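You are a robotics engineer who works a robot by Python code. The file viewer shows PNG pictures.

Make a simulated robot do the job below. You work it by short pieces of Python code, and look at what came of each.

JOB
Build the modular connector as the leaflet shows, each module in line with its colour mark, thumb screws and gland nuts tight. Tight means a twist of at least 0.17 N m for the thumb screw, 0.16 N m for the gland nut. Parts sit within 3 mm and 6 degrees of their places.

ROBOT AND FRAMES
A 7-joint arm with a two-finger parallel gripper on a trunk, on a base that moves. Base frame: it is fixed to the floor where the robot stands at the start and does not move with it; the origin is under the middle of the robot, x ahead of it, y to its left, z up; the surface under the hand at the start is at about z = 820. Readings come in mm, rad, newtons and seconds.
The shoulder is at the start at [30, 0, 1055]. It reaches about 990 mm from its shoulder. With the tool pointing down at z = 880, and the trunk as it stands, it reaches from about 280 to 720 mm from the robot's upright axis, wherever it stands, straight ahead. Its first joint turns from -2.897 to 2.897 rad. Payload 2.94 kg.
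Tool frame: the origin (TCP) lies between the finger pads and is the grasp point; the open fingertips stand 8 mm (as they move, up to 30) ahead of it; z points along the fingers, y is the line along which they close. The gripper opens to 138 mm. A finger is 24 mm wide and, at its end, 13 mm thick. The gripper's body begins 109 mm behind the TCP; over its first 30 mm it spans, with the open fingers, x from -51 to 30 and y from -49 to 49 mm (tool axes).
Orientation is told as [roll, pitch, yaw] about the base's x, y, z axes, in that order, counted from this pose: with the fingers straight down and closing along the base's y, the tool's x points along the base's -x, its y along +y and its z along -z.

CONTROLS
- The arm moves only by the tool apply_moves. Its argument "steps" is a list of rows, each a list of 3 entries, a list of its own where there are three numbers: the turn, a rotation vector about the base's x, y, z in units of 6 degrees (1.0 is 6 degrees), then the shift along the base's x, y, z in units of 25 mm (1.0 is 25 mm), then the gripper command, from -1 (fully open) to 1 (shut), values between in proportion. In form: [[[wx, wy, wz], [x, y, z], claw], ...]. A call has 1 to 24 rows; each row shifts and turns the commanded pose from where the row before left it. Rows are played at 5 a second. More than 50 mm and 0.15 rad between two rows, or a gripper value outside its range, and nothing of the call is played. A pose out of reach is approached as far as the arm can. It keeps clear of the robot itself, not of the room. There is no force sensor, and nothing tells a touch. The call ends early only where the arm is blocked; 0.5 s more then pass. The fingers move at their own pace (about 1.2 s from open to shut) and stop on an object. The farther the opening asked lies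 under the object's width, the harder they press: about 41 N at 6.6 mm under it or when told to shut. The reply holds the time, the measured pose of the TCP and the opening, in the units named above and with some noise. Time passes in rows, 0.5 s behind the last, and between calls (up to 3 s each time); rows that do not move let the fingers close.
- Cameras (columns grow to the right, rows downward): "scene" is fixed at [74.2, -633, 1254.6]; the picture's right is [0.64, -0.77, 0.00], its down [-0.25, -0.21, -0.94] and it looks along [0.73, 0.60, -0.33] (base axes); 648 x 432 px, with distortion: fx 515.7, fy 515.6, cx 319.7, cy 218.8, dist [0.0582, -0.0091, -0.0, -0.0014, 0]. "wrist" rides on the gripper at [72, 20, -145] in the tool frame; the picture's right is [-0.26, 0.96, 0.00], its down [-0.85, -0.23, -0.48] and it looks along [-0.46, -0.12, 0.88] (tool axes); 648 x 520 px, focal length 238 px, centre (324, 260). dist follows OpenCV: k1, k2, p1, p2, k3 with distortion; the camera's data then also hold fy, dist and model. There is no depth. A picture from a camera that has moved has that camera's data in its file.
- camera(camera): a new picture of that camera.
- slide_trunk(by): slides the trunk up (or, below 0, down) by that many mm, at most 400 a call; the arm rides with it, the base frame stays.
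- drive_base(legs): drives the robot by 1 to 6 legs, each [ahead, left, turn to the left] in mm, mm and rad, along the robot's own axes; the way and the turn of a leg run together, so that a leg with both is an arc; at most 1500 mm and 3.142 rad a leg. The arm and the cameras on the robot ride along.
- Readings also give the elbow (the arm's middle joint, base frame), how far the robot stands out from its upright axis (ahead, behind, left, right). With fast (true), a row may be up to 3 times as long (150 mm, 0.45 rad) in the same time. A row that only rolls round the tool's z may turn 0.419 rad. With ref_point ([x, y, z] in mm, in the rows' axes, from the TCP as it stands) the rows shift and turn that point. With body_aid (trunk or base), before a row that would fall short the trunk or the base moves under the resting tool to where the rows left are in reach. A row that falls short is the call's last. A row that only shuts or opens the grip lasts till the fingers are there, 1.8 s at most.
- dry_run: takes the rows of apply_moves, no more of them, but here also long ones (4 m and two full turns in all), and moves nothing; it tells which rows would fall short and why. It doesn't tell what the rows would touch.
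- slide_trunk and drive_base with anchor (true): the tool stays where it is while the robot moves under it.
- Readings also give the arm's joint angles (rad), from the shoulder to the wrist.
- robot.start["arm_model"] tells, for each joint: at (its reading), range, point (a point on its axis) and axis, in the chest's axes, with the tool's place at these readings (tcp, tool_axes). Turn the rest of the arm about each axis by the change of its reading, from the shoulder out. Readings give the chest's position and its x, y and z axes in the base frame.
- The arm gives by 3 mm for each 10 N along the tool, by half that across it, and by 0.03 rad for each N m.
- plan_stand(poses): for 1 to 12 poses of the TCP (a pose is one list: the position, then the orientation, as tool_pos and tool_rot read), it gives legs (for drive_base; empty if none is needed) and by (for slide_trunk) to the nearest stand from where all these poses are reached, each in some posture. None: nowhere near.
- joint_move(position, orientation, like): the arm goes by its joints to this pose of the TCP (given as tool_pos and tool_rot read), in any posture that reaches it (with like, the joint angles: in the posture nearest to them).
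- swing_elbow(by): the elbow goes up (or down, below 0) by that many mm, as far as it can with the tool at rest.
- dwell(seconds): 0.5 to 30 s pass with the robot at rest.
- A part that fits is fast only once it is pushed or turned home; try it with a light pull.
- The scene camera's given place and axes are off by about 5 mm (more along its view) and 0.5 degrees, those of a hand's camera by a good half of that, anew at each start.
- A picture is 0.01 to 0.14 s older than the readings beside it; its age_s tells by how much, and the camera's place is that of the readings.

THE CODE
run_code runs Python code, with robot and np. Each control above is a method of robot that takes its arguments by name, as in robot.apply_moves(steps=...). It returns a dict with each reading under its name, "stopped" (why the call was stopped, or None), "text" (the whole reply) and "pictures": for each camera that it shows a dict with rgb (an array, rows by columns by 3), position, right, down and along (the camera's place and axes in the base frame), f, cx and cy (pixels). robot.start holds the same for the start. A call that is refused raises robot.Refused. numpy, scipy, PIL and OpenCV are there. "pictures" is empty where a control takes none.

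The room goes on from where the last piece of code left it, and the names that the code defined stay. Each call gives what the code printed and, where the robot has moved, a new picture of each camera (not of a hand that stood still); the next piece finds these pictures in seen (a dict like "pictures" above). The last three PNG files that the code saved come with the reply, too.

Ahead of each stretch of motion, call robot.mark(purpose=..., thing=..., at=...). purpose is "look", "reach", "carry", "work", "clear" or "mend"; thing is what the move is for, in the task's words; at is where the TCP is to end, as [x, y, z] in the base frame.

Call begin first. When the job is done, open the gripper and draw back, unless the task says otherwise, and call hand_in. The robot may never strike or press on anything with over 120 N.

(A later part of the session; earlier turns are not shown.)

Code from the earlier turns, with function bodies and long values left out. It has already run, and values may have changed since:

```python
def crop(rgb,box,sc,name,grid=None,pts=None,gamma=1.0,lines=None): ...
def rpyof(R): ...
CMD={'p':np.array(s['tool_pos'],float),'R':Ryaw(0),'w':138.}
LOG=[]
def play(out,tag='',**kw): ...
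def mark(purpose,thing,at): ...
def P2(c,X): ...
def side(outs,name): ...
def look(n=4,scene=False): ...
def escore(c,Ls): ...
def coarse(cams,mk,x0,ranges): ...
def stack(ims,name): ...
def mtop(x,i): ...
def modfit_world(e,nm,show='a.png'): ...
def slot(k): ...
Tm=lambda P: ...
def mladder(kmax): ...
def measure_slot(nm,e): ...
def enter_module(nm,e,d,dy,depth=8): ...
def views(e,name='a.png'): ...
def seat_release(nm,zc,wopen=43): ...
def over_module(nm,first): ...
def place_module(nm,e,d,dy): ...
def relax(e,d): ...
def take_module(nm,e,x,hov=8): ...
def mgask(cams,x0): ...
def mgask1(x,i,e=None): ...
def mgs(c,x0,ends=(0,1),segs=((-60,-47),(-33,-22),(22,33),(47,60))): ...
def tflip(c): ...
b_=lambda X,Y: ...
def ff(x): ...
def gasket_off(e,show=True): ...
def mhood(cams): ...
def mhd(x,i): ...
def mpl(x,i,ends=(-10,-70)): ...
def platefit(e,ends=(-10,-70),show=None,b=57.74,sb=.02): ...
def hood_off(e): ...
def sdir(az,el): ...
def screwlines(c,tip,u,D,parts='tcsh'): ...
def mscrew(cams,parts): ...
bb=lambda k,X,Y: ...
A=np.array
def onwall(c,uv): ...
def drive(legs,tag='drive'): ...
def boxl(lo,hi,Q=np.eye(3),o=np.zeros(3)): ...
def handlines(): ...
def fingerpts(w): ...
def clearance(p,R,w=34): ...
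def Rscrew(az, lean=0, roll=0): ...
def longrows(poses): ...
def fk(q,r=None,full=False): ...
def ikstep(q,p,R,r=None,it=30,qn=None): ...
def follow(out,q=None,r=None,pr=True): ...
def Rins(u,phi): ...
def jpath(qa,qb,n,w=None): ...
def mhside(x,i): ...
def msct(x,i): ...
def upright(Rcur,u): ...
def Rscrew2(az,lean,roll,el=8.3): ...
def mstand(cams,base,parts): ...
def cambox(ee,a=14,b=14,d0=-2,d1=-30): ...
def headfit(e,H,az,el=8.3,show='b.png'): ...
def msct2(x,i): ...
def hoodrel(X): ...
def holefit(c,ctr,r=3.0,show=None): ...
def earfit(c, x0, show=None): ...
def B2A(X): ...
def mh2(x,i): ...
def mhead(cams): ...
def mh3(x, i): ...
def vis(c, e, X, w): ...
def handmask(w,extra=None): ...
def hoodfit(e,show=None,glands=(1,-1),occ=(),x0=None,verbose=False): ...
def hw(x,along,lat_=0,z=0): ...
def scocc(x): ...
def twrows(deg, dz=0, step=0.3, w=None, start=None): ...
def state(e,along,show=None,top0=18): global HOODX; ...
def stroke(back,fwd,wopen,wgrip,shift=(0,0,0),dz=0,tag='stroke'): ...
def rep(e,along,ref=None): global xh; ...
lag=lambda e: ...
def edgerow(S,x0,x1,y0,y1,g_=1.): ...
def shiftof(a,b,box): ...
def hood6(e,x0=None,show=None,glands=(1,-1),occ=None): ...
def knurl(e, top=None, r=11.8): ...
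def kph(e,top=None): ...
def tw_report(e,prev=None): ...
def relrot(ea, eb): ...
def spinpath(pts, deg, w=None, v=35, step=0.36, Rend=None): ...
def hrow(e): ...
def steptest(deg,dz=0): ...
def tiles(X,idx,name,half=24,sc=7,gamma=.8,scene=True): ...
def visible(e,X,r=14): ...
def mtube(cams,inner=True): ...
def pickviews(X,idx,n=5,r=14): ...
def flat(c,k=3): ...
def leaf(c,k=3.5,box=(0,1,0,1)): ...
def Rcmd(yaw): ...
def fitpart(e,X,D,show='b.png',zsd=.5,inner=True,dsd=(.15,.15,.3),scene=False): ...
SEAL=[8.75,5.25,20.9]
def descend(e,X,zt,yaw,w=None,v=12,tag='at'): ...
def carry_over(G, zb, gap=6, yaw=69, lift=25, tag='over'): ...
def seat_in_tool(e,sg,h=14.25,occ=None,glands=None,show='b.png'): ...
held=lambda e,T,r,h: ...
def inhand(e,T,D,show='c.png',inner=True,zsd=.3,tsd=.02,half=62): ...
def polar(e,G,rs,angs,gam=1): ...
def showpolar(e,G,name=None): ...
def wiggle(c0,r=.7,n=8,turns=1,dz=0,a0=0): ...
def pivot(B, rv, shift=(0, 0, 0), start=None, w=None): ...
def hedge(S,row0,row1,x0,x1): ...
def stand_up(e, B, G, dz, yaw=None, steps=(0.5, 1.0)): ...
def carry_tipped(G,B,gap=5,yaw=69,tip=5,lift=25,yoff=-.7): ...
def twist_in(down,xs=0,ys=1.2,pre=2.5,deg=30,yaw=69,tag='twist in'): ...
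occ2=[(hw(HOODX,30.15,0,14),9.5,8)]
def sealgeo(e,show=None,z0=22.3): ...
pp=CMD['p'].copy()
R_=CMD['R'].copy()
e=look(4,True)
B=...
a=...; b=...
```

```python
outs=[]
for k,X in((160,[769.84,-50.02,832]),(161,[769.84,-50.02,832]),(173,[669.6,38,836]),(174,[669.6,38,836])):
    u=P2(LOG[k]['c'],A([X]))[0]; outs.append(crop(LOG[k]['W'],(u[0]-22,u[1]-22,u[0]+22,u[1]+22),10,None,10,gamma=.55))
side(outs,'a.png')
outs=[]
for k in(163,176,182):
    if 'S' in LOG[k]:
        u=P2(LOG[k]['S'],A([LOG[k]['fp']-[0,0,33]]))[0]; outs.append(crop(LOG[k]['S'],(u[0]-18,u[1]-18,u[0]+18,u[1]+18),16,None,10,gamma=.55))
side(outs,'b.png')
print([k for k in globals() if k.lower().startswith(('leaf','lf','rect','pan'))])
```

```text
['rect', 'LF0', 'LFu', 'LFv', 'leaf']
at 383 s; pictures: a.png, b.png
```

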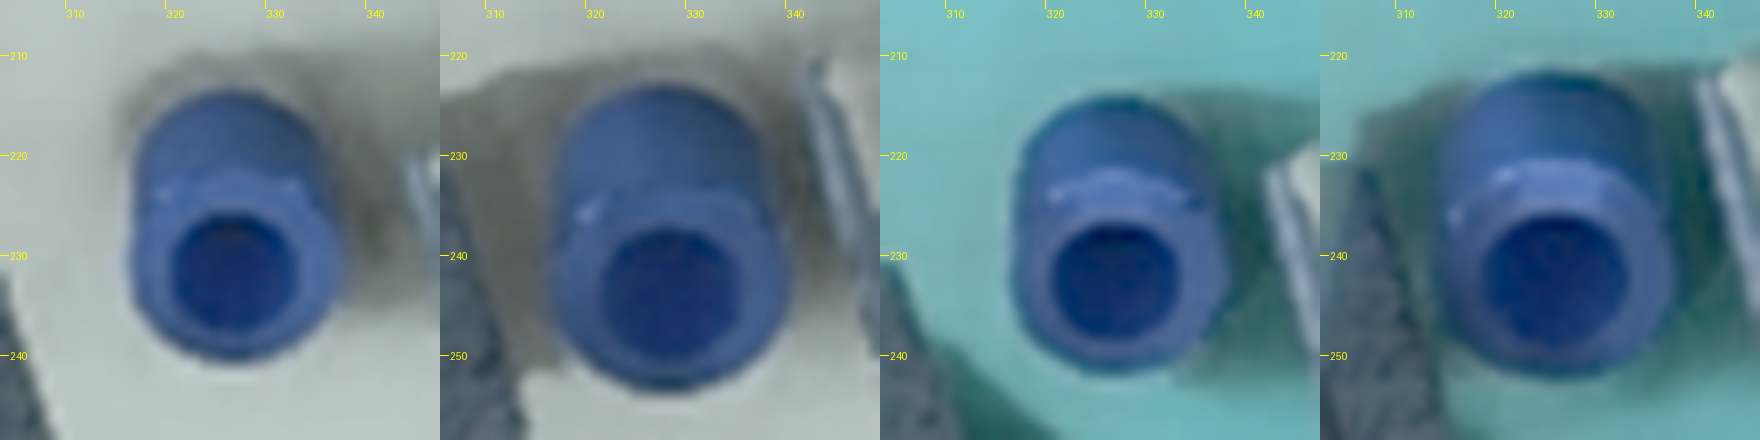

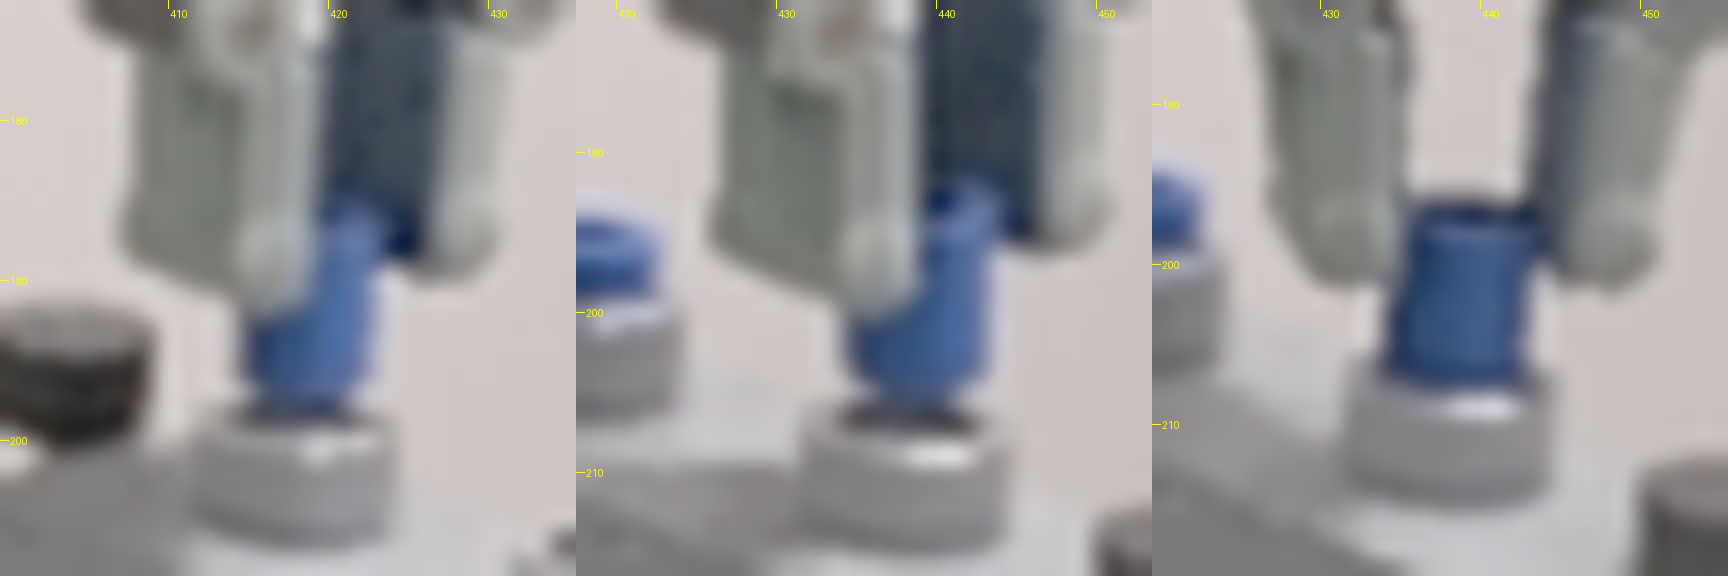

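```python
pp=CMD['p'].copy(); R_=CMD['R'].copy()
mark('mend','blue seal',[963.6,-194,968.6])
e=play([(pp+[0,0,-.9],R_,22)],'seal let sink')
e=look(6,True); sealgeo(e,'b.png')
a,b=LOG[184]['S'],e['S']
print('near: seal',shiftof(a,b,(437,199,442,206)),'gland',shiftof(a,b,(432,209,446,219)),'base',shiftof(a,b,(388,215,470,272)))
xh,G=seat_in_tool(e,-1,occ=occ2+[held(e,A([0,0,23.5]),9.5,10)],glands=(1,),show=None)
side([crop(x,(420,183,460,220),16,None,10,gamma=.6) for x in(a,b)],'a.png')
```

```text
[186] seal let sink t=383.7 pos=[ 963.1 -193.1  970.6] rpy=[ 0.1  0.3 39.1] w=22.0 err=[1.6 0.5 5.9] rerr(mrad)=[ 9.  0. -4.] q=[ 0.35  0.59 -0.09  1.71  0.07  0.86  0.04] 
   fused [ 963.77 -193.03  969.5 ] [ 0.07  0.26 39.16] f-err [2.3 0.6 4.8]
fit [ 0.63 -0.57  8.99] sd [0.07 0.07 0.3 ] rms px 0.21
near: seal [ 0.6  -0.02] gland [ 0.   -0.03] base [-0.01 -0.  ]
fit [ 973.93 -165.95  924.43   69.17] sd [0.21 0.1  0.56 0.17] rms px 0.28
   seat in tool [ 0.98 -0.53 30.82]
at 384 s; pictures: scene, wrist, b.png, a.png
```

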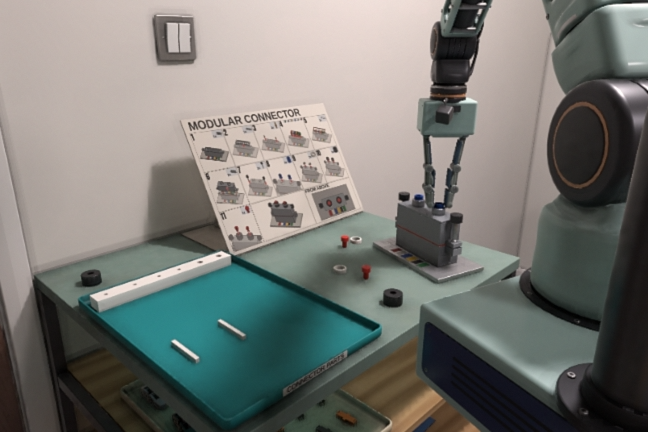

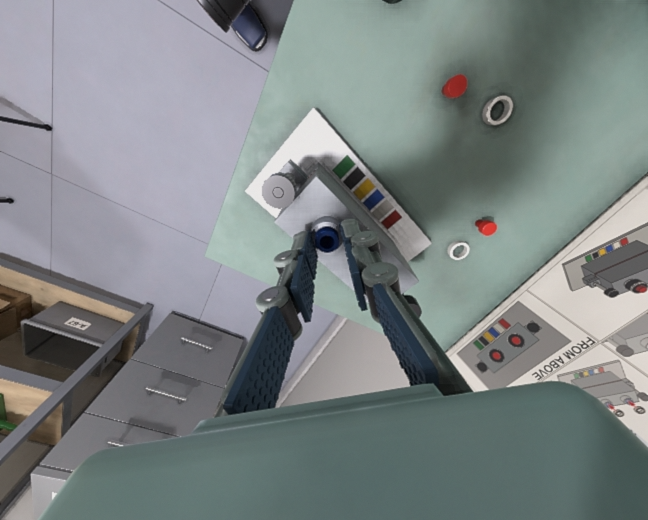

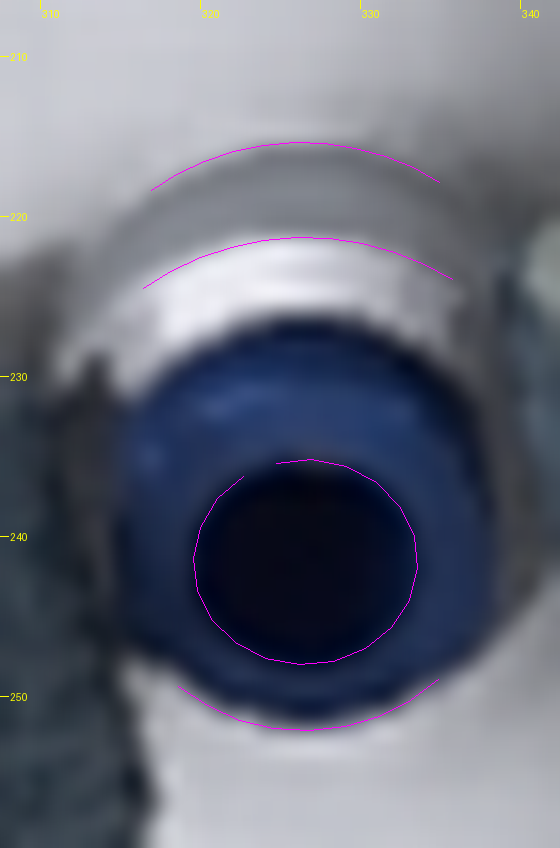

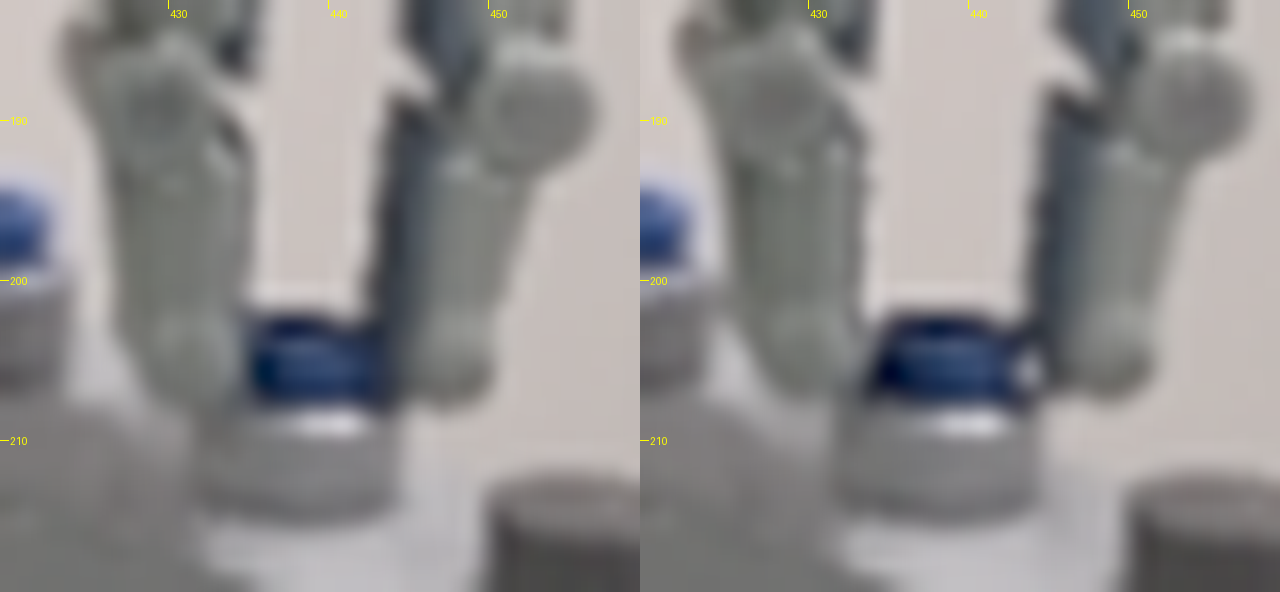

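```python
pp=CMD['p'].copy(); R_=CMD['R'].copy(); print(pp)
mark('work','blue seal',[963.6,-194,968.3])
q=pp+[0.3,-.4,-.9]
e=play([(q,R_,22),(q,R_,8)],'seal regrip')
e=look(4,True); sealgeo(e); e1=e
a,b=LOG[184]['S'],e['S']; print('fingers vs pressed',shiftof(a,b,(422,175,460,200)))
```

```text
[ 961.51 -193.64  964.73]
[187] seal regrip t=384.6 pos=[ 963.9 -194.7  967.1] rpy=[ 0.1  0.3 39.1] w=17.9 err=[ 2.1 -0.7  3.3] rerr(mrad)=[ 9.  0. -4.] q=[ 0.35  0.59 -0.09  1.71  0.07  0.86  0.04] 
   fused [ 963.77 -193.99  967.45] [ 0.03  0.26 39.12] f-err [2.  0.1 3.6]
fit [ 0.55 -0.16  8.32] sd [0.08 0.08 0.3 ] rms px 0.27
fingers vs pressed [-0.1  -0.25]
at 385 s; pictures: scene, wrist
```

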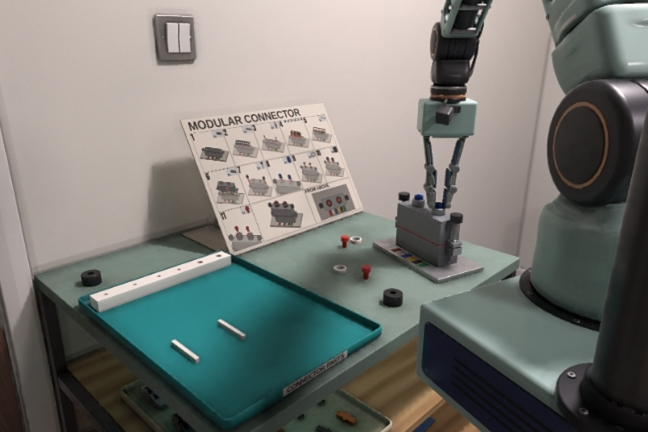

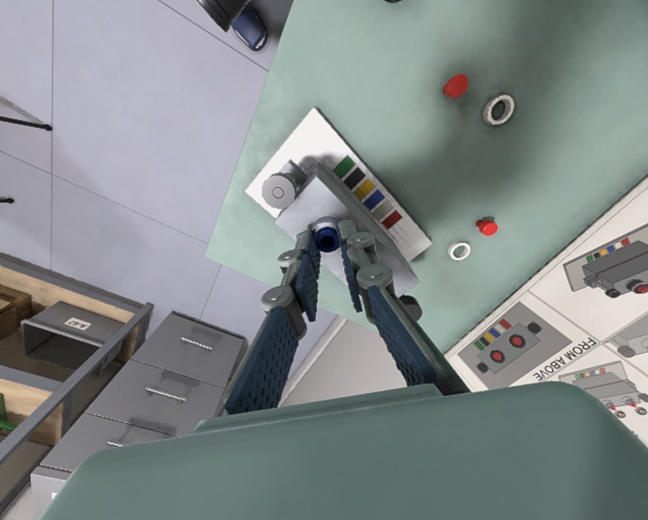

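```python
for k in range(0,160):
    e=LOG[k]
    if 'cp' not in e: continue
    f=e['fp'] if 'fp' in e else e['p']
    print(k,e.get('tag'),'z %.1f'%f[2],'err',(f-e['cp']).round(1).tolist(),'w',e['w'],'' if 'fp' in e else 'raw')
print(LOG[172]['p']-LOG[172]['cp'])
```

```text
1, 0.0, 0.4] w 52.1 raw
1 at frame z 862.0 err [-0.9, -0.1, 1.0] w 48.8 raw
2 grip z 862.1 err [-0.9, 0.0, 1.1] w 40.7 raw
3 lift z 970.6 err [-1.5, -0.6, -0.4] w 40.7 raw
4 drive z 971.1 err [-0.3, -0.9, 0.5] w 40.7 raw
5 over housing z 924.7 err [0.8, 0.3, 2.7] w 40.7 raw
6 rest z 924.7 err [0.7, 0.3, 2.7] w 40.7 raw
7 frame at rim z 910.1 err [1.1, 1.1, 1.4] w 40.7 raw
8 frame in z 905.1 err [0.1, -0.2, 6.9] w 40.7 
9 frame press z 904.8 err [-0.8, -1.0, 11.5] w 40.7 
10 frame pull z 908.1 err [-0.0, 0.2, 0.9] w 40.7 
11 frame again z 904.1 err [0.5, -0.2, 11.1] w 40.7 
12 light pull z 906.5 err [-0.3, -0.4, 1.1] w 40.7 
13 set down z 906.4 err [-0.4, -0.8, 3.9] w 40.7 raw
14 grip z 902.9 err [-0.7, -0.8, 0.4] w 52.4 
15 over pin1 z 895.7 err [-1.0, -0.5, 0.7] w 22.1 
16 at pin1 z 866.8 err [0.9, 0.1, 0.0] w 15.8 
17 grip pin1 z 867.7 err [0.3, -0.1, 0.9] w 6.0 
18 pin over hole z 939.3 err [-0.2, -0.8, 0.7] w 6.0 
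19 pin in z 919.1 err [0.6, 0.2, 1.5] w 6.0 
20 pin press z 914.8 err [-0.9, -0.6, 8.2] w 6.0 
21 pin pull z 917.0 err [-0.1, -0.7, 0.7] w 6.0 
22 pin seat z 915.6 err [-0.9, -0.2, 5.1] w 6.0 raw
23 release z 915.6 err [-0.9, -0.2, 2.1] w 18.2 raw
24 over pin2 z 901.1 err [0.4, -0.7, 0.4] w 18.2 
25 at pin2 z 866.6 err [0.8, -1.1, 1.3] w 18.2 
26 grip pin2 z 865.6 err [0.9, -0.3, 1.3] w 6.4 
27 pin2 over hole z 940.7 err [1.7, -0.1, 0.4] w 6.4 
28 pin2 in z 921.8 err [0.4, -1.1, 1.5] w 6.4 
29 pin2 press z 916.4 err [0.2, -1.2, 7.2] w 6.4 
30 release z 916.9 err [-0.1, -1.3, 2.2] w 17.8 raw
31 over redM z 898.2 err [0.8, -1.5, 1.5] w 44.9 
32 grip redM z 868.8 err [-0.5, -0.6, 0.6] w 31.9 
33 redM over slot z 941.3 err [-0.3, -0.3, 2.4] w 31.9 
34 redM in z 921.1 err [-0.8, -0.6, 1.4] w 31.9 
35 red press z 915.1 err [-1.2, -0.2, 10.4] w 31.9 
36 red pull z 917.4 err [-0.3, 0.1, 1.3] w 31.9 
37 red press z 914.4 err [0.4, -1.2, 15.9] w 31.9 
38 red pull z 917.0 err [-0.1, -0.4, 1.4] w 31.9 
39 redM seat z 914.9 err [-0.2, -0.0, 4.4] w 31.9 raw
40 release z 915.4 err [1.0, 0.8, 1.9] w 42.6 raw
41 over white z 903.7 err [0.5, -0.9, 2.1] w 43.5 
42 grip white z 875.0 err [0.3, -1.0, 2.5] w 32.3 
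43 white over slot z 940.6 err [1.3, -1.0, 1.7] w 32.3 
44 white in z 924.9 err [0.2, -0.9, 1.5] w 32.3 
45 white seat z 916.9 err [0.8, -0.5, 5.3] w 32.3 
46 release z 917.4 err [0.0, -0.2, 2.6] w 43.7 raw
47 over blueM z 900.0 err [0.4, 0.3, 2.3] w 43.7 
48 grip blueM z 871.2 err [-0.1, -0.2, 2.9] w 31.9 
49 blueM over slot z 940.5 err [0.8, -1.4, 1.6] w 31.9 
50 blueM in z 925.4 err [-0.4, -1.3, 1.9] w 31.9 
51 blueM seat z 917.2 err [0.3, -1.8, 5.6] w 31.9 
52 release z 917.3 err [2.0, -0.5, 2.5] w 43.5 raw
53 over yellow z 903.1 err [2.8, -1.0, 2.1] w 43.5 
54 grip yellow z 873.1 err [2.0, 0.1, 1.3] w 31.9 
55 yellow over slot z 939.3 err [2.3, -0.3, 0.4] w 31.9 
56 yellow in z 923.4 err [1.2, -1.6, 0.4] w 31.9 
57 yellow seat z 914.5 err [1.3, -0.4, 4.6] w 31.9 
58 release z 914.4 err [1.5, -0.0, 1.2] w 43.8 raw
59 over black z 903.0 err [-1.3, 0.1, 2.3] w 43.8 
60 grip black z 873.3 err [-0.1, -0.5, 1.8] w 32.0 
61 black over slot z 941.6 err [1.1, -0.1, 2.7] w 32.0 
62 black in z 924.0 err [1.6, -0.8, 2.9] w 32.0 
63 black seat z 913.8 err [1.3, -0.8, 3.4] w 32.0 
64 release z 918.0 err [1.7, -1.0, 4.3] w 43.5 raw
65 over green z 898.5 err [3.1, 0.2, 0.9] w 43.5 
66 grip green z 872.4 err [2.3, -0.8, 2.7] w 32.0 
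67 green over slot z 952.6 err [0.8, -0.6, 1.7] w 32.0 
68 green in z 926.3 err [0.8, -0.6, 2.0] w 32.0 
69 green seat z 917.0 err [0.9, -0.3, 4.6] w 32.0 
70 release z 917.7 err [1.5, -0.5, 2.0] w 43.5 
71 over gasket z 881.0 err [0.3, 0.1, 2.7] w 61.7 
72 grip gasket z 857.9 err [0.4, -1.3, 2.0] w 49.9 
73 gasket over frame z 918.4 err [-0.5, 0.2, 1.4] w 49.9 
74 gasket near z 913.8 err [1.1, 0.9, 2.8] w 49.9 
75 gasket down z 903.0 err [-0.1, 0.3, 4.0] w 49.9 
76 release z 901.9 err [1.1, -1.2, 1.9] w 63.7 
77 over hood z 921.9 err [0.4, 1.7, 1.5] w 64.1 
78 grip hood z 878.6 err [0.4, 0.6, 0.2] w 49.8 
79 hood over housing z 963.6 err [2.5, -0.6, 1.6] w 49.8 
80 hood near z 941.6 err [1.0, -0.1, 1.6] w 49.8 
81 hood down z 931.3 err [1.2, -0.1, 5.3] w 49.8 
82 release z 930.4 err [1.2, 0.5, 1.0] w 65.6 
83 clear hood z 993.2 err [1.2, -0.8, 1.8] w 65.6 
84 drive z 993.2 err [0.1, -1.5, 1.8] w 65.6 
85 above s2 z 887.5 err [0.1, -2.0, 1.8] w 36.2 
86 at s2 z 853.7 err [0.4, -1.0, 1.5] w 36.2 
87 grip s2 z 853.7 err [0.4, -1.0, 1.5] w 22.9 
88 s2 over E2 z 973.0 err [1.7, -0.7, 3.1] w 22.9 
89 s2 at E2 z 957.5 err [2.3, -1.4, 2.0] w 22.9 
90 s2 in 6 z 947.1 err [2.1, -1.5, 0.5] w 22.9 
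91 s2 in 12 z 943.7 err [1.1, -1.5, 1.2] w 22.9 
92 s2 in 14 z 944.9 err [0.7, -2.0, 4.5] w 22.9 
93 rel s2 z 944.7 err [0.6, -2.0, 1.8] w 34.1 
94 back s2 z 980.7 err [1.7, -1.2, 1.9] w 34.1 raw
95 above s1 z 949.1 err [0.2, -3.3, 1.2] w 29.1 raw
96 above s1 z 890.0 err [-1.3, -1.9, 1.2] w 29.1 
97 near s1 z 873.1 err [1.1, -0.4, 2.2] w 29.1 
98 at s1 z 855.3 err [-0.0, -1.3, 1.6] w 29.1 
99 grip s1 z 855.3 err [-0.1, -1.3, 1.6] w 23.5 
100 s1 out z 966.9 err [2.9, -2.1, 2.4] w 23.5 raw
101 s1 over E1 z 969.3 err [0.3, -0.4, 2.2] w 23.5 
102 s1 at E1 z 956.2 err [0.6, -2.0, 2.0] w 23.5 
103 s1 in 8 z 947.0 err [0.6, -0.6, 3.2] w 23.5 
104 s1 in 12 z 941.0 err [-0.2, -1.6, 3.2] w 23.5 
105 s1 in 14 z 939.1 err [0.3, -1.8, 3.8] w 23.1 
106 rel s1 z 938.9 err [0.3, -1.9, 2.9] w 33.2 
107 back s1 z 978.6 err [-2.0, -2.7, 1.0] w 33.2 raw
108 fold z 990.3 err [-0.5, -2.6, 2.1] w 33.2 raw
109 fold z 1001.8 err [1.6, -1.6, 1.8] w 40.0 
110 drive z 999.9 err [2.2, 0.3, 1.8] w 40.0 
111 on s1 z 959.4 err [2.8, 0.4, 2.2] w 33.4 
112 grip s1 top z 959.3 err [2.6, 0.5, 2.1] w 24.1 
113 turn s1 a z 958.8 err [3.7, 0.6, 3.9] w 24.1 
114 turn s1 b z 958.0 err [4.3, 1.5, 3.6] w 23.2 
115 s1 2 back z 959.3 err [2.8, 0.1, 3.2] w 31.7 raw
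116 s1 2 turn z 956.9 err [2.3, -1.0, 1.8] w 23.7 
117 s1 3 back z 957.5 err [2.9, -0.4, 2.1] w 32.2 raw
118 s1 3 turn z 956.3 err [4.3, 0.9, 1.4] w 22.8 
119 s1 3b z 957.2 err [3.7, 0.1, 2.8] w 22.8 
120 s1 4 back z 957.9 err [2.6, 0.3, 2.6] w 31.4 raw
121 s1 4 turn z 956.4 err [4.9, 0.0, 1.5] w 23.9 
122 s1 4b z 957.6 err [3.6, 0.8, 3.1] w 23.9 
123 s1 5 back z 956.4 err [0.8, 0.5, 1.9] w 32.1 raw
124 s1 5 turn z 956.1 err [3.3, 1.0, 1.8] w 23.2 
125 s1 5b z 956.8 err [2.1, 0.8, 2.7] w 23.6 
126 s1 5b z 957.2 err [3.2, 0.6, 3.3] w 23.7 
127 s1 ease z 956.9 err [4.5, 1.7, 2.4] w 23.3 
128 rel s1 z 957.3 err [2.9, 1.0, 2.8] w 33.4 raw
129 over s2 z 981.4 err [1.8, -0.9, 2.1] w 53.9 
130 on s2 z 962.2 err [1.7, -0.7, 3.5] w 53.9 raw
131 right s2 z 962.3 err [2.5, -0.5, 3.6] w 25.6 
132 s2 1 z 959.4 err [1.3, -1.2, 4.7] w 23.3 
133 s2 2 back z 961.4 err [2.3, -1.3, 5.8] w 31.5 raw
134 s2 2 turn z 958.6 err [2.1, 1.0, 4.6] w 23.8 
135 s2 3 back z 959.5 err [3.2, 0.9, 5.2] w 32.0 raw
136 s2 3 turn z 958.4 err [2.5, 0.6, 4.9] w 24.1 
137 s2 4 back z 959.3 err [3.0, 0.4, 5.3] w 32.2 raw
138 s2 4 turn z 958.0 err [2.8, -0.2, 4.8] w 23.2 
139 s2 5 back z 958.9 err [2.7, 2.2, 5.4] w 31.6 raw
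140 s2 5 turn z 958.6 err [3.2, -1.9, 5.4] w 23.6 
141 s2 5b z 958.3 err [1.6, -0.5, 5.1] w 23.6 
142 s2 5b z 958.4 err [2.2, -0.5, 5.3] w 23.5 
143 s2 5b z 957.9 err [2.2, 1.4, 5.0] w 23.9 
144 s2 5b z 959.0 err [2.0, 0.3, 6.1] w 23.9 
145 s2 5c z 958.7 err [2.3, 0.5, 5.8] w 23.6 
146 squeeze z 958.7 err [2.3, 0.4, 5.9] w 23.6 
147 s2 5d z 958.8 err [2.1, 0.3, 5.9] w 23.1 
148 rel s2 z 959.3 err [1.8, 1.2, 6.4] w 32.5 
149 to s1 z 984.9 err [2.2, -0.6, 8.3] w 32.5 raw
150 over s1 z 974.4 err [1.4, -0.9, 2.1] w 32.5 
151 on s1 z 957.4 err [1.5, 0.0, 2.4] w 32.5 raw
152 grip s1 z 956.9 err [2.2, 0.5, 1.9] w 24.1 
153 turn z 956.7 err [2.4, -1.4, 1.9] w 24.1 
154 test z 957.4 err [1.5, -0.5, 2.6] w 24.1 
155 turn z 956.6 err [0.5, 0.9, 1.9] w 23.9 
156 test z 956.4 err [0.6, 0.3, 1.7] w 23.3 
157 pull s1 z 960.1 err [2.8, 1.1, -1.6] w 23.3 
158 press s1 z 957.9 err [1.7, -1.3, 11.2] w 23.3 
159 rel s1 z 958.0 err [2.6, 1.0, 3.3] w 33.0 
[1.16 0.17 3.11]
at 385 s; pictures: none, as the robot has not moved
```

```python
pp=CMD['p'].copy(); R_=CMD['R'].copy(); P187=pp.copy()
mark('work','blue seal',[963.7,-194,974])
up=pp+[0,0,10]
o=[(pp,R_,22),(pp+[0,0,6],R_,22),(up,R_,22),(up,R_,0)]
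e=play(o,'fingers over seal')
e=look(4,True); e1=e
pp=CMD['p'].copy()
e=play([(pp+[0,0,-4],R_,0),(pp+[0,0,-9],R_,0),(pp+[0,0,-13.5],R_,0)],'press seal top')
e=look(6,True)
side([crop(x,(420,183,460,220),14,None,10,gamma=.6) for x in(LOG[186]['S'],e1['S'],e['S'])],'a.png')
```

```text
[188] fingers over seal t=386.6 pos=[ 963.3 -194.6  977.7] rpy=[-0.1  0.3 39.1] w=0.0 err=[ 1.5 -0.6  3.9] rerr(mrad)=[ 8. -1. -4.] q=[ 0.35  0.57 -0.1   1.7   0.07  0.88  0.04] 
   fused [ 963.85 -193.98  977.6 ] [-0.05  0.27 39.14] f-err [2.  0.1 3.8]
[189] press seal top t=387.5 pos=[ 963.9 -193.8  972.8] rpy=[ 0.  -0.1 39.1] w=0.0 err=[ 2.1  0.2 12.5] rerr(mrad)=[12. -5. -5.] q=[ 0.35  0.58 -0.1   1.7   0.07  0.86  0.04] 
   fused [ 963.55 -193.57  972.65] [ 0.03  0.   39.13] f-err [ 1.7  0.5 12.3]
at 388 s; pictures: scene, wrist, a.png
```

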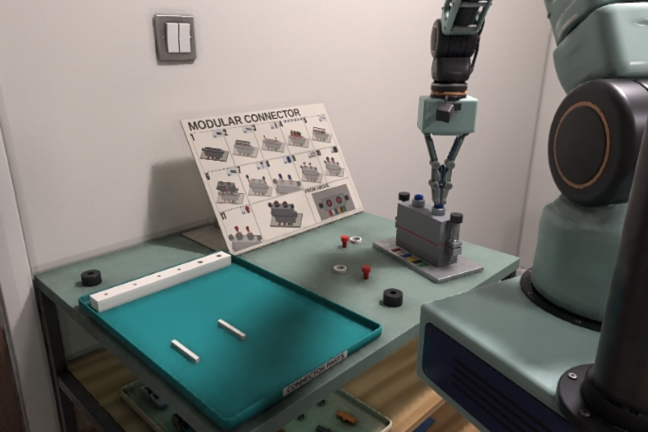

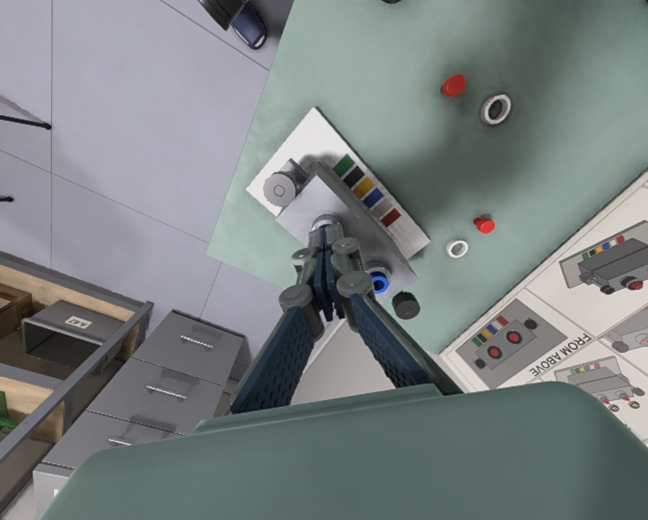

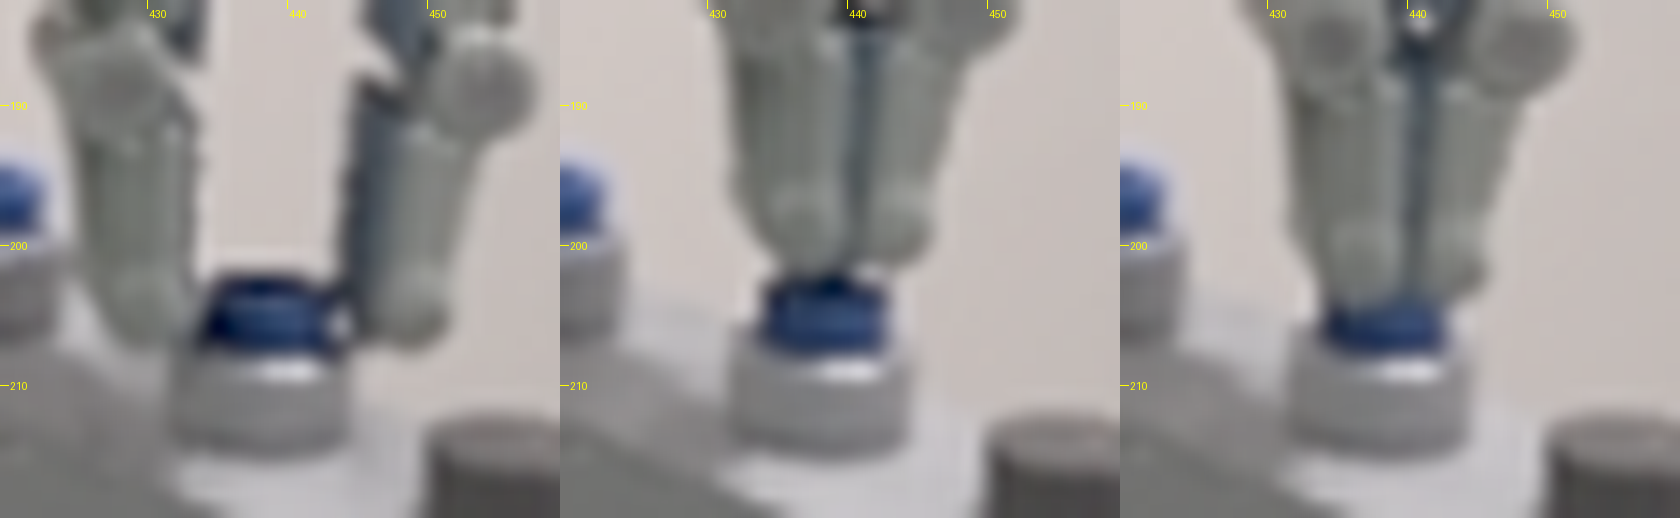

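```python
pp=CMD['p'].copy(); R_=CMD['R'].copy()
mark('work','blue seal',[963.7,-194,976])
up=pp+[0,0,12]
e=play([(pp+[0,0,7],R_,0),(up,R_,0),(up,R_,24)],'ease off')
e=look(8,True)
a,b=LOG[188]['S'],e['S']
print('seal',shiftof(a,b,(434,203,442,207)),'vs186',shiftof(LOG[186]['S'],b,(436,199,441,206)),'gland',shiftof(a,b,(432,209,446,219)))
side([crop(x,(405,183,460,220),14,None,10,gamma=.6) for x in(LOG[188]['S'],e['S'])],'a.png')
```

```text
[190] ease off t=388.6 pos=[ 963.8 -194.   976.9] rpy=[ 0.   0.  39.1] w=23.9 err=[2.  0.  4.6] rerr(mrad)=[12. -4. -5.] q=[ 0.35  0.57 -0.1   1.71  0.07  0.87  0.04] 
   fused [ 963.74 -194.32  976.7 ] [-0.03  0.09 39.08] f-err [ 1.9 -0.3  4.4]
seal [-0.19 -0.11] vs186 [-0.22  0.01] gland [0.08 0.02]
at 389 s; pictures: scene, wrist, a.png
```

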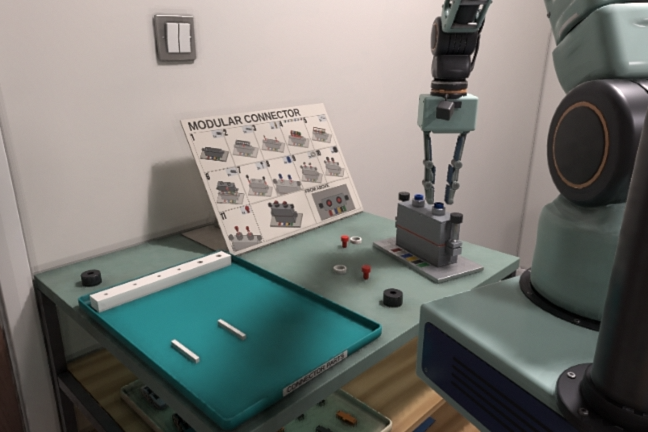

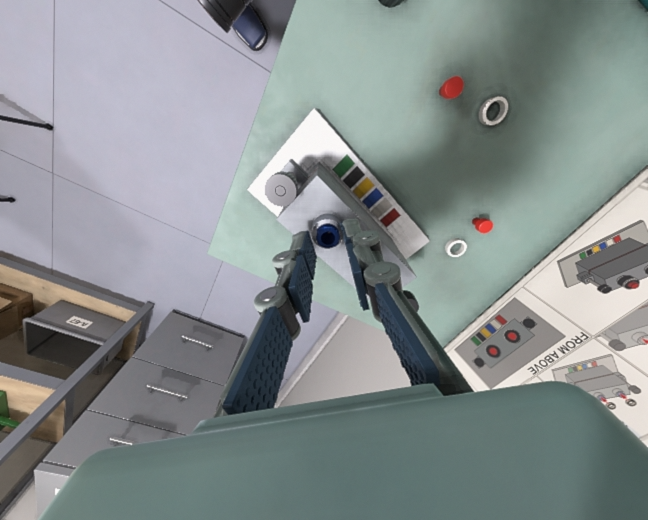

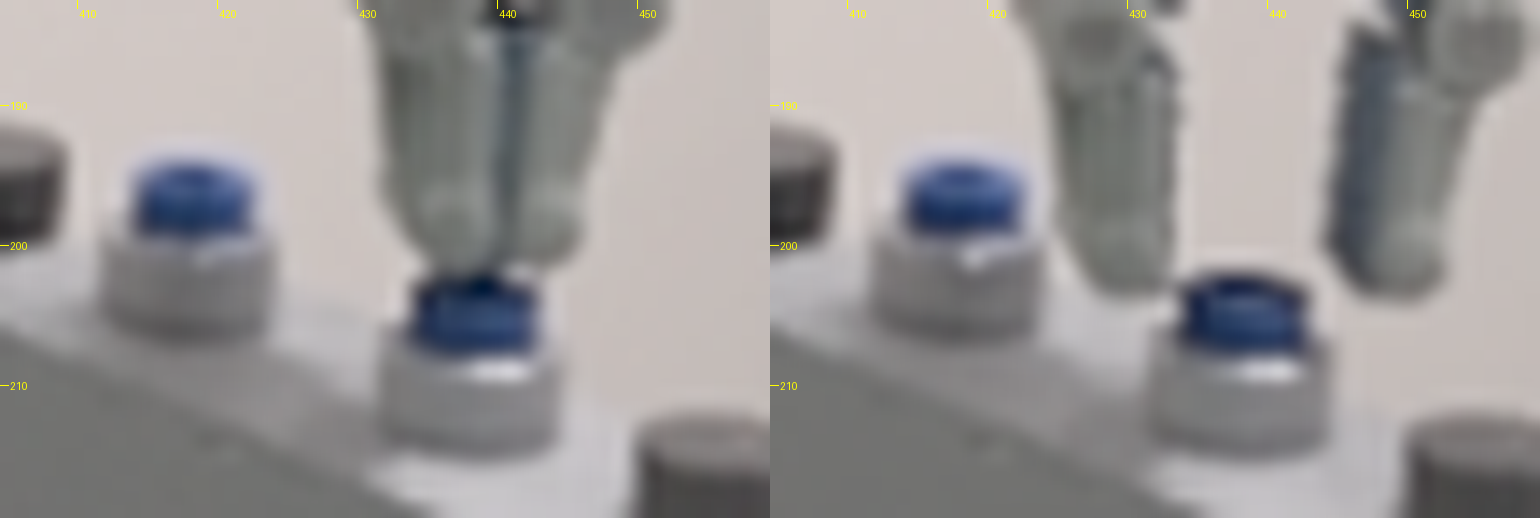

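```python
print('body 184->189',shiftof(LOG[184]['S'],LOG[189]['S'],(415,95,480,142)),'187->189',shiftof(LOG[187]['S'],LOG[189]['S'],(415,95,480,142)))
for a,b in((169,170),(170,171),(179,180),(179,184),(184,185)): print(a,b,'body',shiftof(LOG[a]['S'],LOG[b]['S'],(400,90,480,142)))
for a,b in((156,157),(157,158),(156,158)): print('screw',a,b,shiftof(LOG[a]['W'],LOG[b]['W'],(319,250,338,265)),shiftof(LOG[a]['W'],LOG[b]['W'],(320,238,336,252)))
side([crop(LOG[k]['W'],(295,210,365,280),6,None,10,gamma=.6) for k in(156,157,158)],'a.png')
side([crop(LOG[k]['W'],(285,200,375,290),5,None,10,gamma=.6) for k in(35,36,37,38)],'b.png')
side([crop(LOG[k]['W'],(305,205,355,265),8,None,10,gamma=.6) for k in(19,20,21)],'c.png')
```

```text
body 184->189 [ 0.07 -2.98] 187->189 [ 0.46 -2.69]
169 170 body [0.27 0.28]
170 171 body [-0.47 -0.11]
179 180 body [-0.8  -0.73]
179 184 body [-0.27 -0.11]
184 185 body [-0.09 -1.23]
screw 156 157 [ 0.1  -0.12] [ 0.   -0.15]
screw 157 158 [-0.03 -0.06] [-0.04  0.01]
screw 156 158 [ 0.03 -0.18] [-0.06 -0.15]
at 389 s; pictures: a.png, b.png, c.png
```

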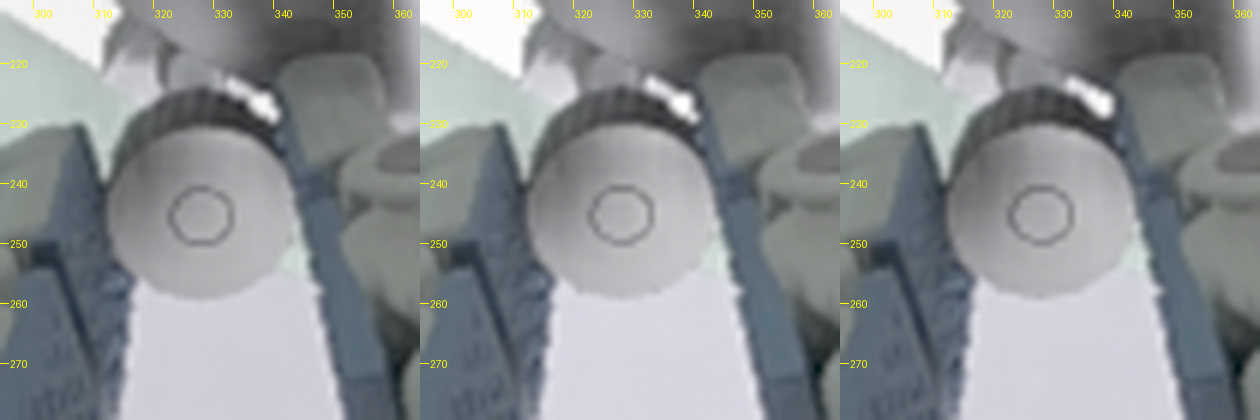

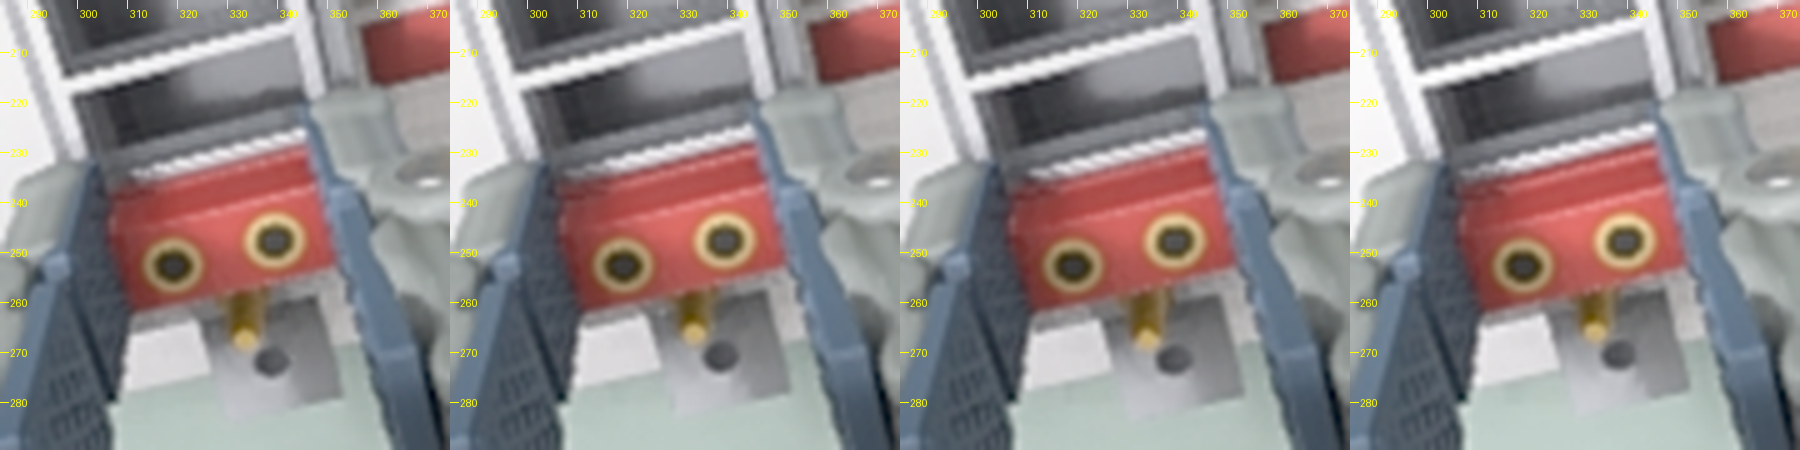

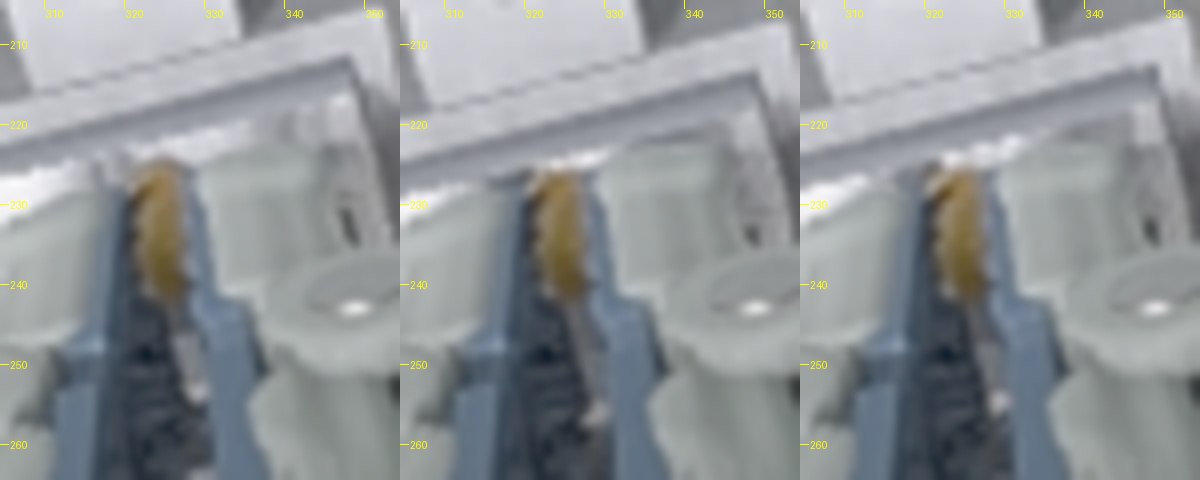

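```python
pp=CMD['p'].copy(); R_=CMD['R'].copy()
mark('reach','blue seal',[963.7,-194,967.6])
q=A([pp[0],pp[1],963.7])
e=play([(q+[0,0,4],R_,24),(q,R_,24),(q,R_,8)],'grip seal')
e1=look(6,True)
mark('work','blue seal',[963.7,-194,969.8])
e=play([(q+[0,0,1.4],R_,8),(q+[0,0,2.4],R_,8)],'pull seal')
e=look(6,True)
a,b=e1['S'],e['S']
print('body',shiftof(a,b,(415,95,480,142)),'seal',shiftof(a,b,(436,199,442,206)),'vs free',shiftof(LOG[190]['S'],b,(436,199,441,206)),'gland',shiftof(a,b,(432,209,446,219)))
print('in hand',shiftof(e1['W'],e['W'],(319,234,336,253)))
side([crop(x,(420,183,460,220),14,None,10,gamma=.6) for x in(LOG[190]['S'],a,b)],'a.png')
```

```text
[191] grip seal t=390.0 pos=[ 964.4 -192.8  968.8] rpy=[-0.1  0.2 39.1] w=17.8 err=[2.6 1.2 5.1] rerr(mrad)=[ 8. -2. -5.] q=[ 0.35  0.59 -0.1   1.71  0.07  0.85  0.04] 
   fused [ 964.19 -193.39  968.4 ] [-0.02  0.16 39.07] f-err [2.4 0.6 4.7]
[192] pull seal t=390.7 pos=[ 964.  -194.2  971. ] rpy=[-0.1  0.1 39.1] w=17.8 err=[ 2.2 -0.2  4.9] rerr(mrad)=[10. -4. -5.] q=[ 0.35  0.58 -0.1   1.71  0.07  0.86  0.04] 
   fused [ 963.76 -194.1   970.47] [-0.03  0.08 39.1 ] f-err [ 2.  -0.1  4.4]
body [ 0.12 -1.47] seal [ 0.  -1.3] vs free [ 0.07 -1.32] gland [-0. -0.]
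in hand [-0.02 -0.02]
at 391 s; pictures: scene, wrist, a.png
```

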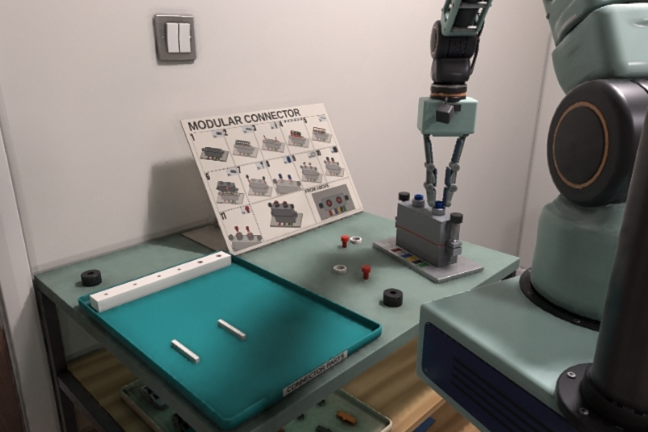

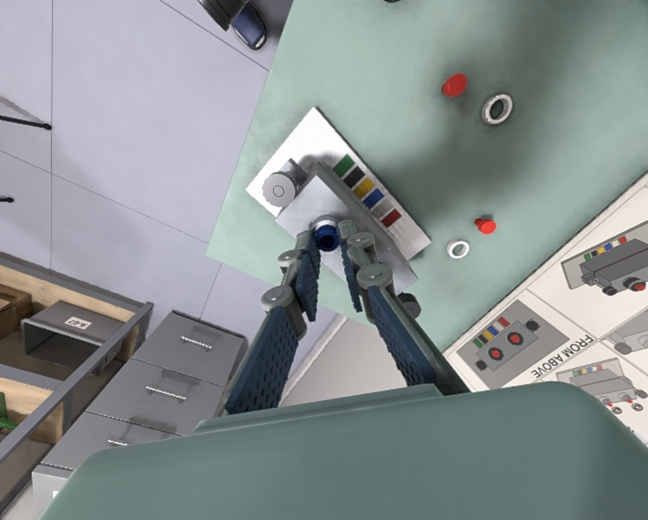

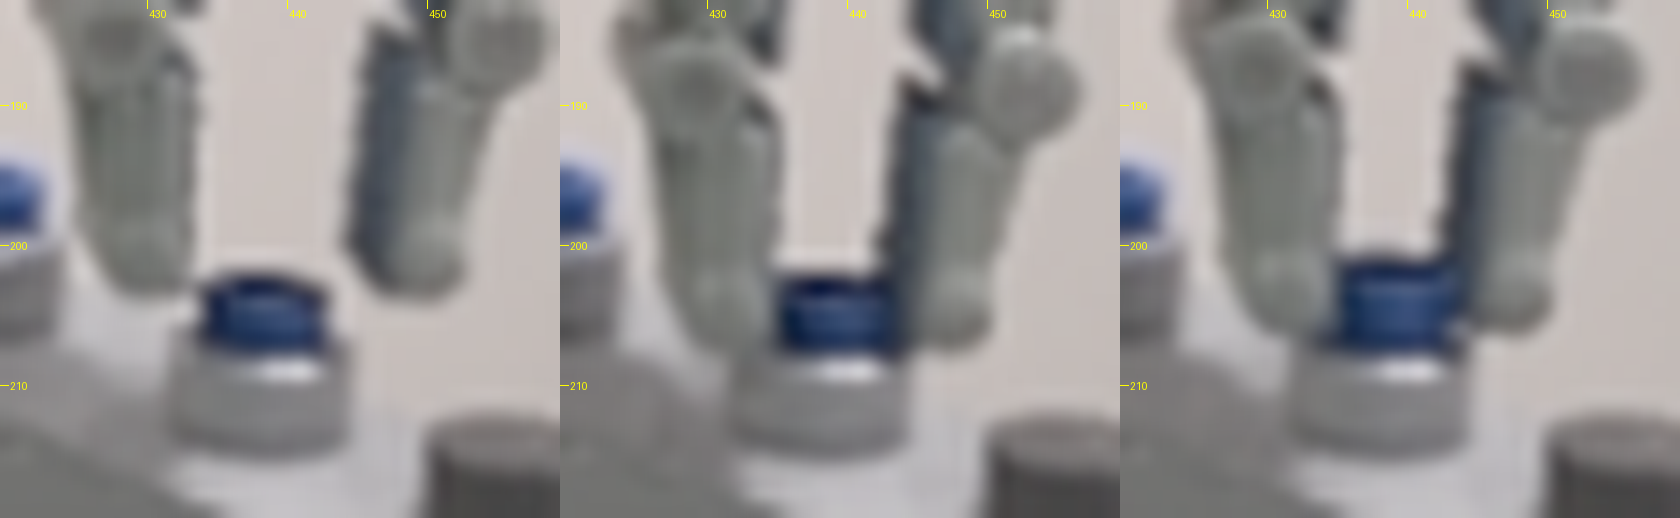

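```python
pp=CMD['p'].copy(); R_=CMD['R'].copy()
mark('work','blue seal',[963.7,-194,989])
e=play([(pp+[0,0,5],R_,8),(pp+[0,0,13],R_,8),(pp+[0,0,18.5],R_,8)],'seal clear')
e=look(6,True)
xh,G=seat_in_tool(e,-1,occ=occ2+[held(e,A([0,0,23.5]),9.5,22)],glands=(1,))
T,Bt=inhand(e,A([0.3,0,23.5]),SEAL)
side([crop(e['S'],(420,178,460,220),14,None,10,gamma=.6)],'a.png')
```

```text
[193] seal clear t=391.7 pos=[ 963.3 -194.3  988.8] rpy=[-0.1  0.2 39.1] w=17.8 err=[ 1.5 -0.3  4.2] rerr(mrad)=[ 8. -2. -5.] q=[ 0.34  0.56 -0.1   1.69  0.07  0.9   0.04] 
   fused [ 963.75 -193.65  988.27] [-0.07  0.19 39.07] f-err [1.9 0.4 3.7]
fit [ 973.19 -166.74  924.1    69.21] sd [0.1  0.08 0.43 0.07] rms px 0.2
   seat in tool [ 1.62 -0.13 49.93]
fit [ 0.76 -0.14 23.19  0.04] sd [0.2  0.09 0.45 0.01] rms px 0.34
   top [ 0.76 -0.14 23.19] bottom [ 1.64 -0.14 44.07] tilt 2.42
at 392 s; pictures: scene, wrist, b.png, c.png, a.png
```

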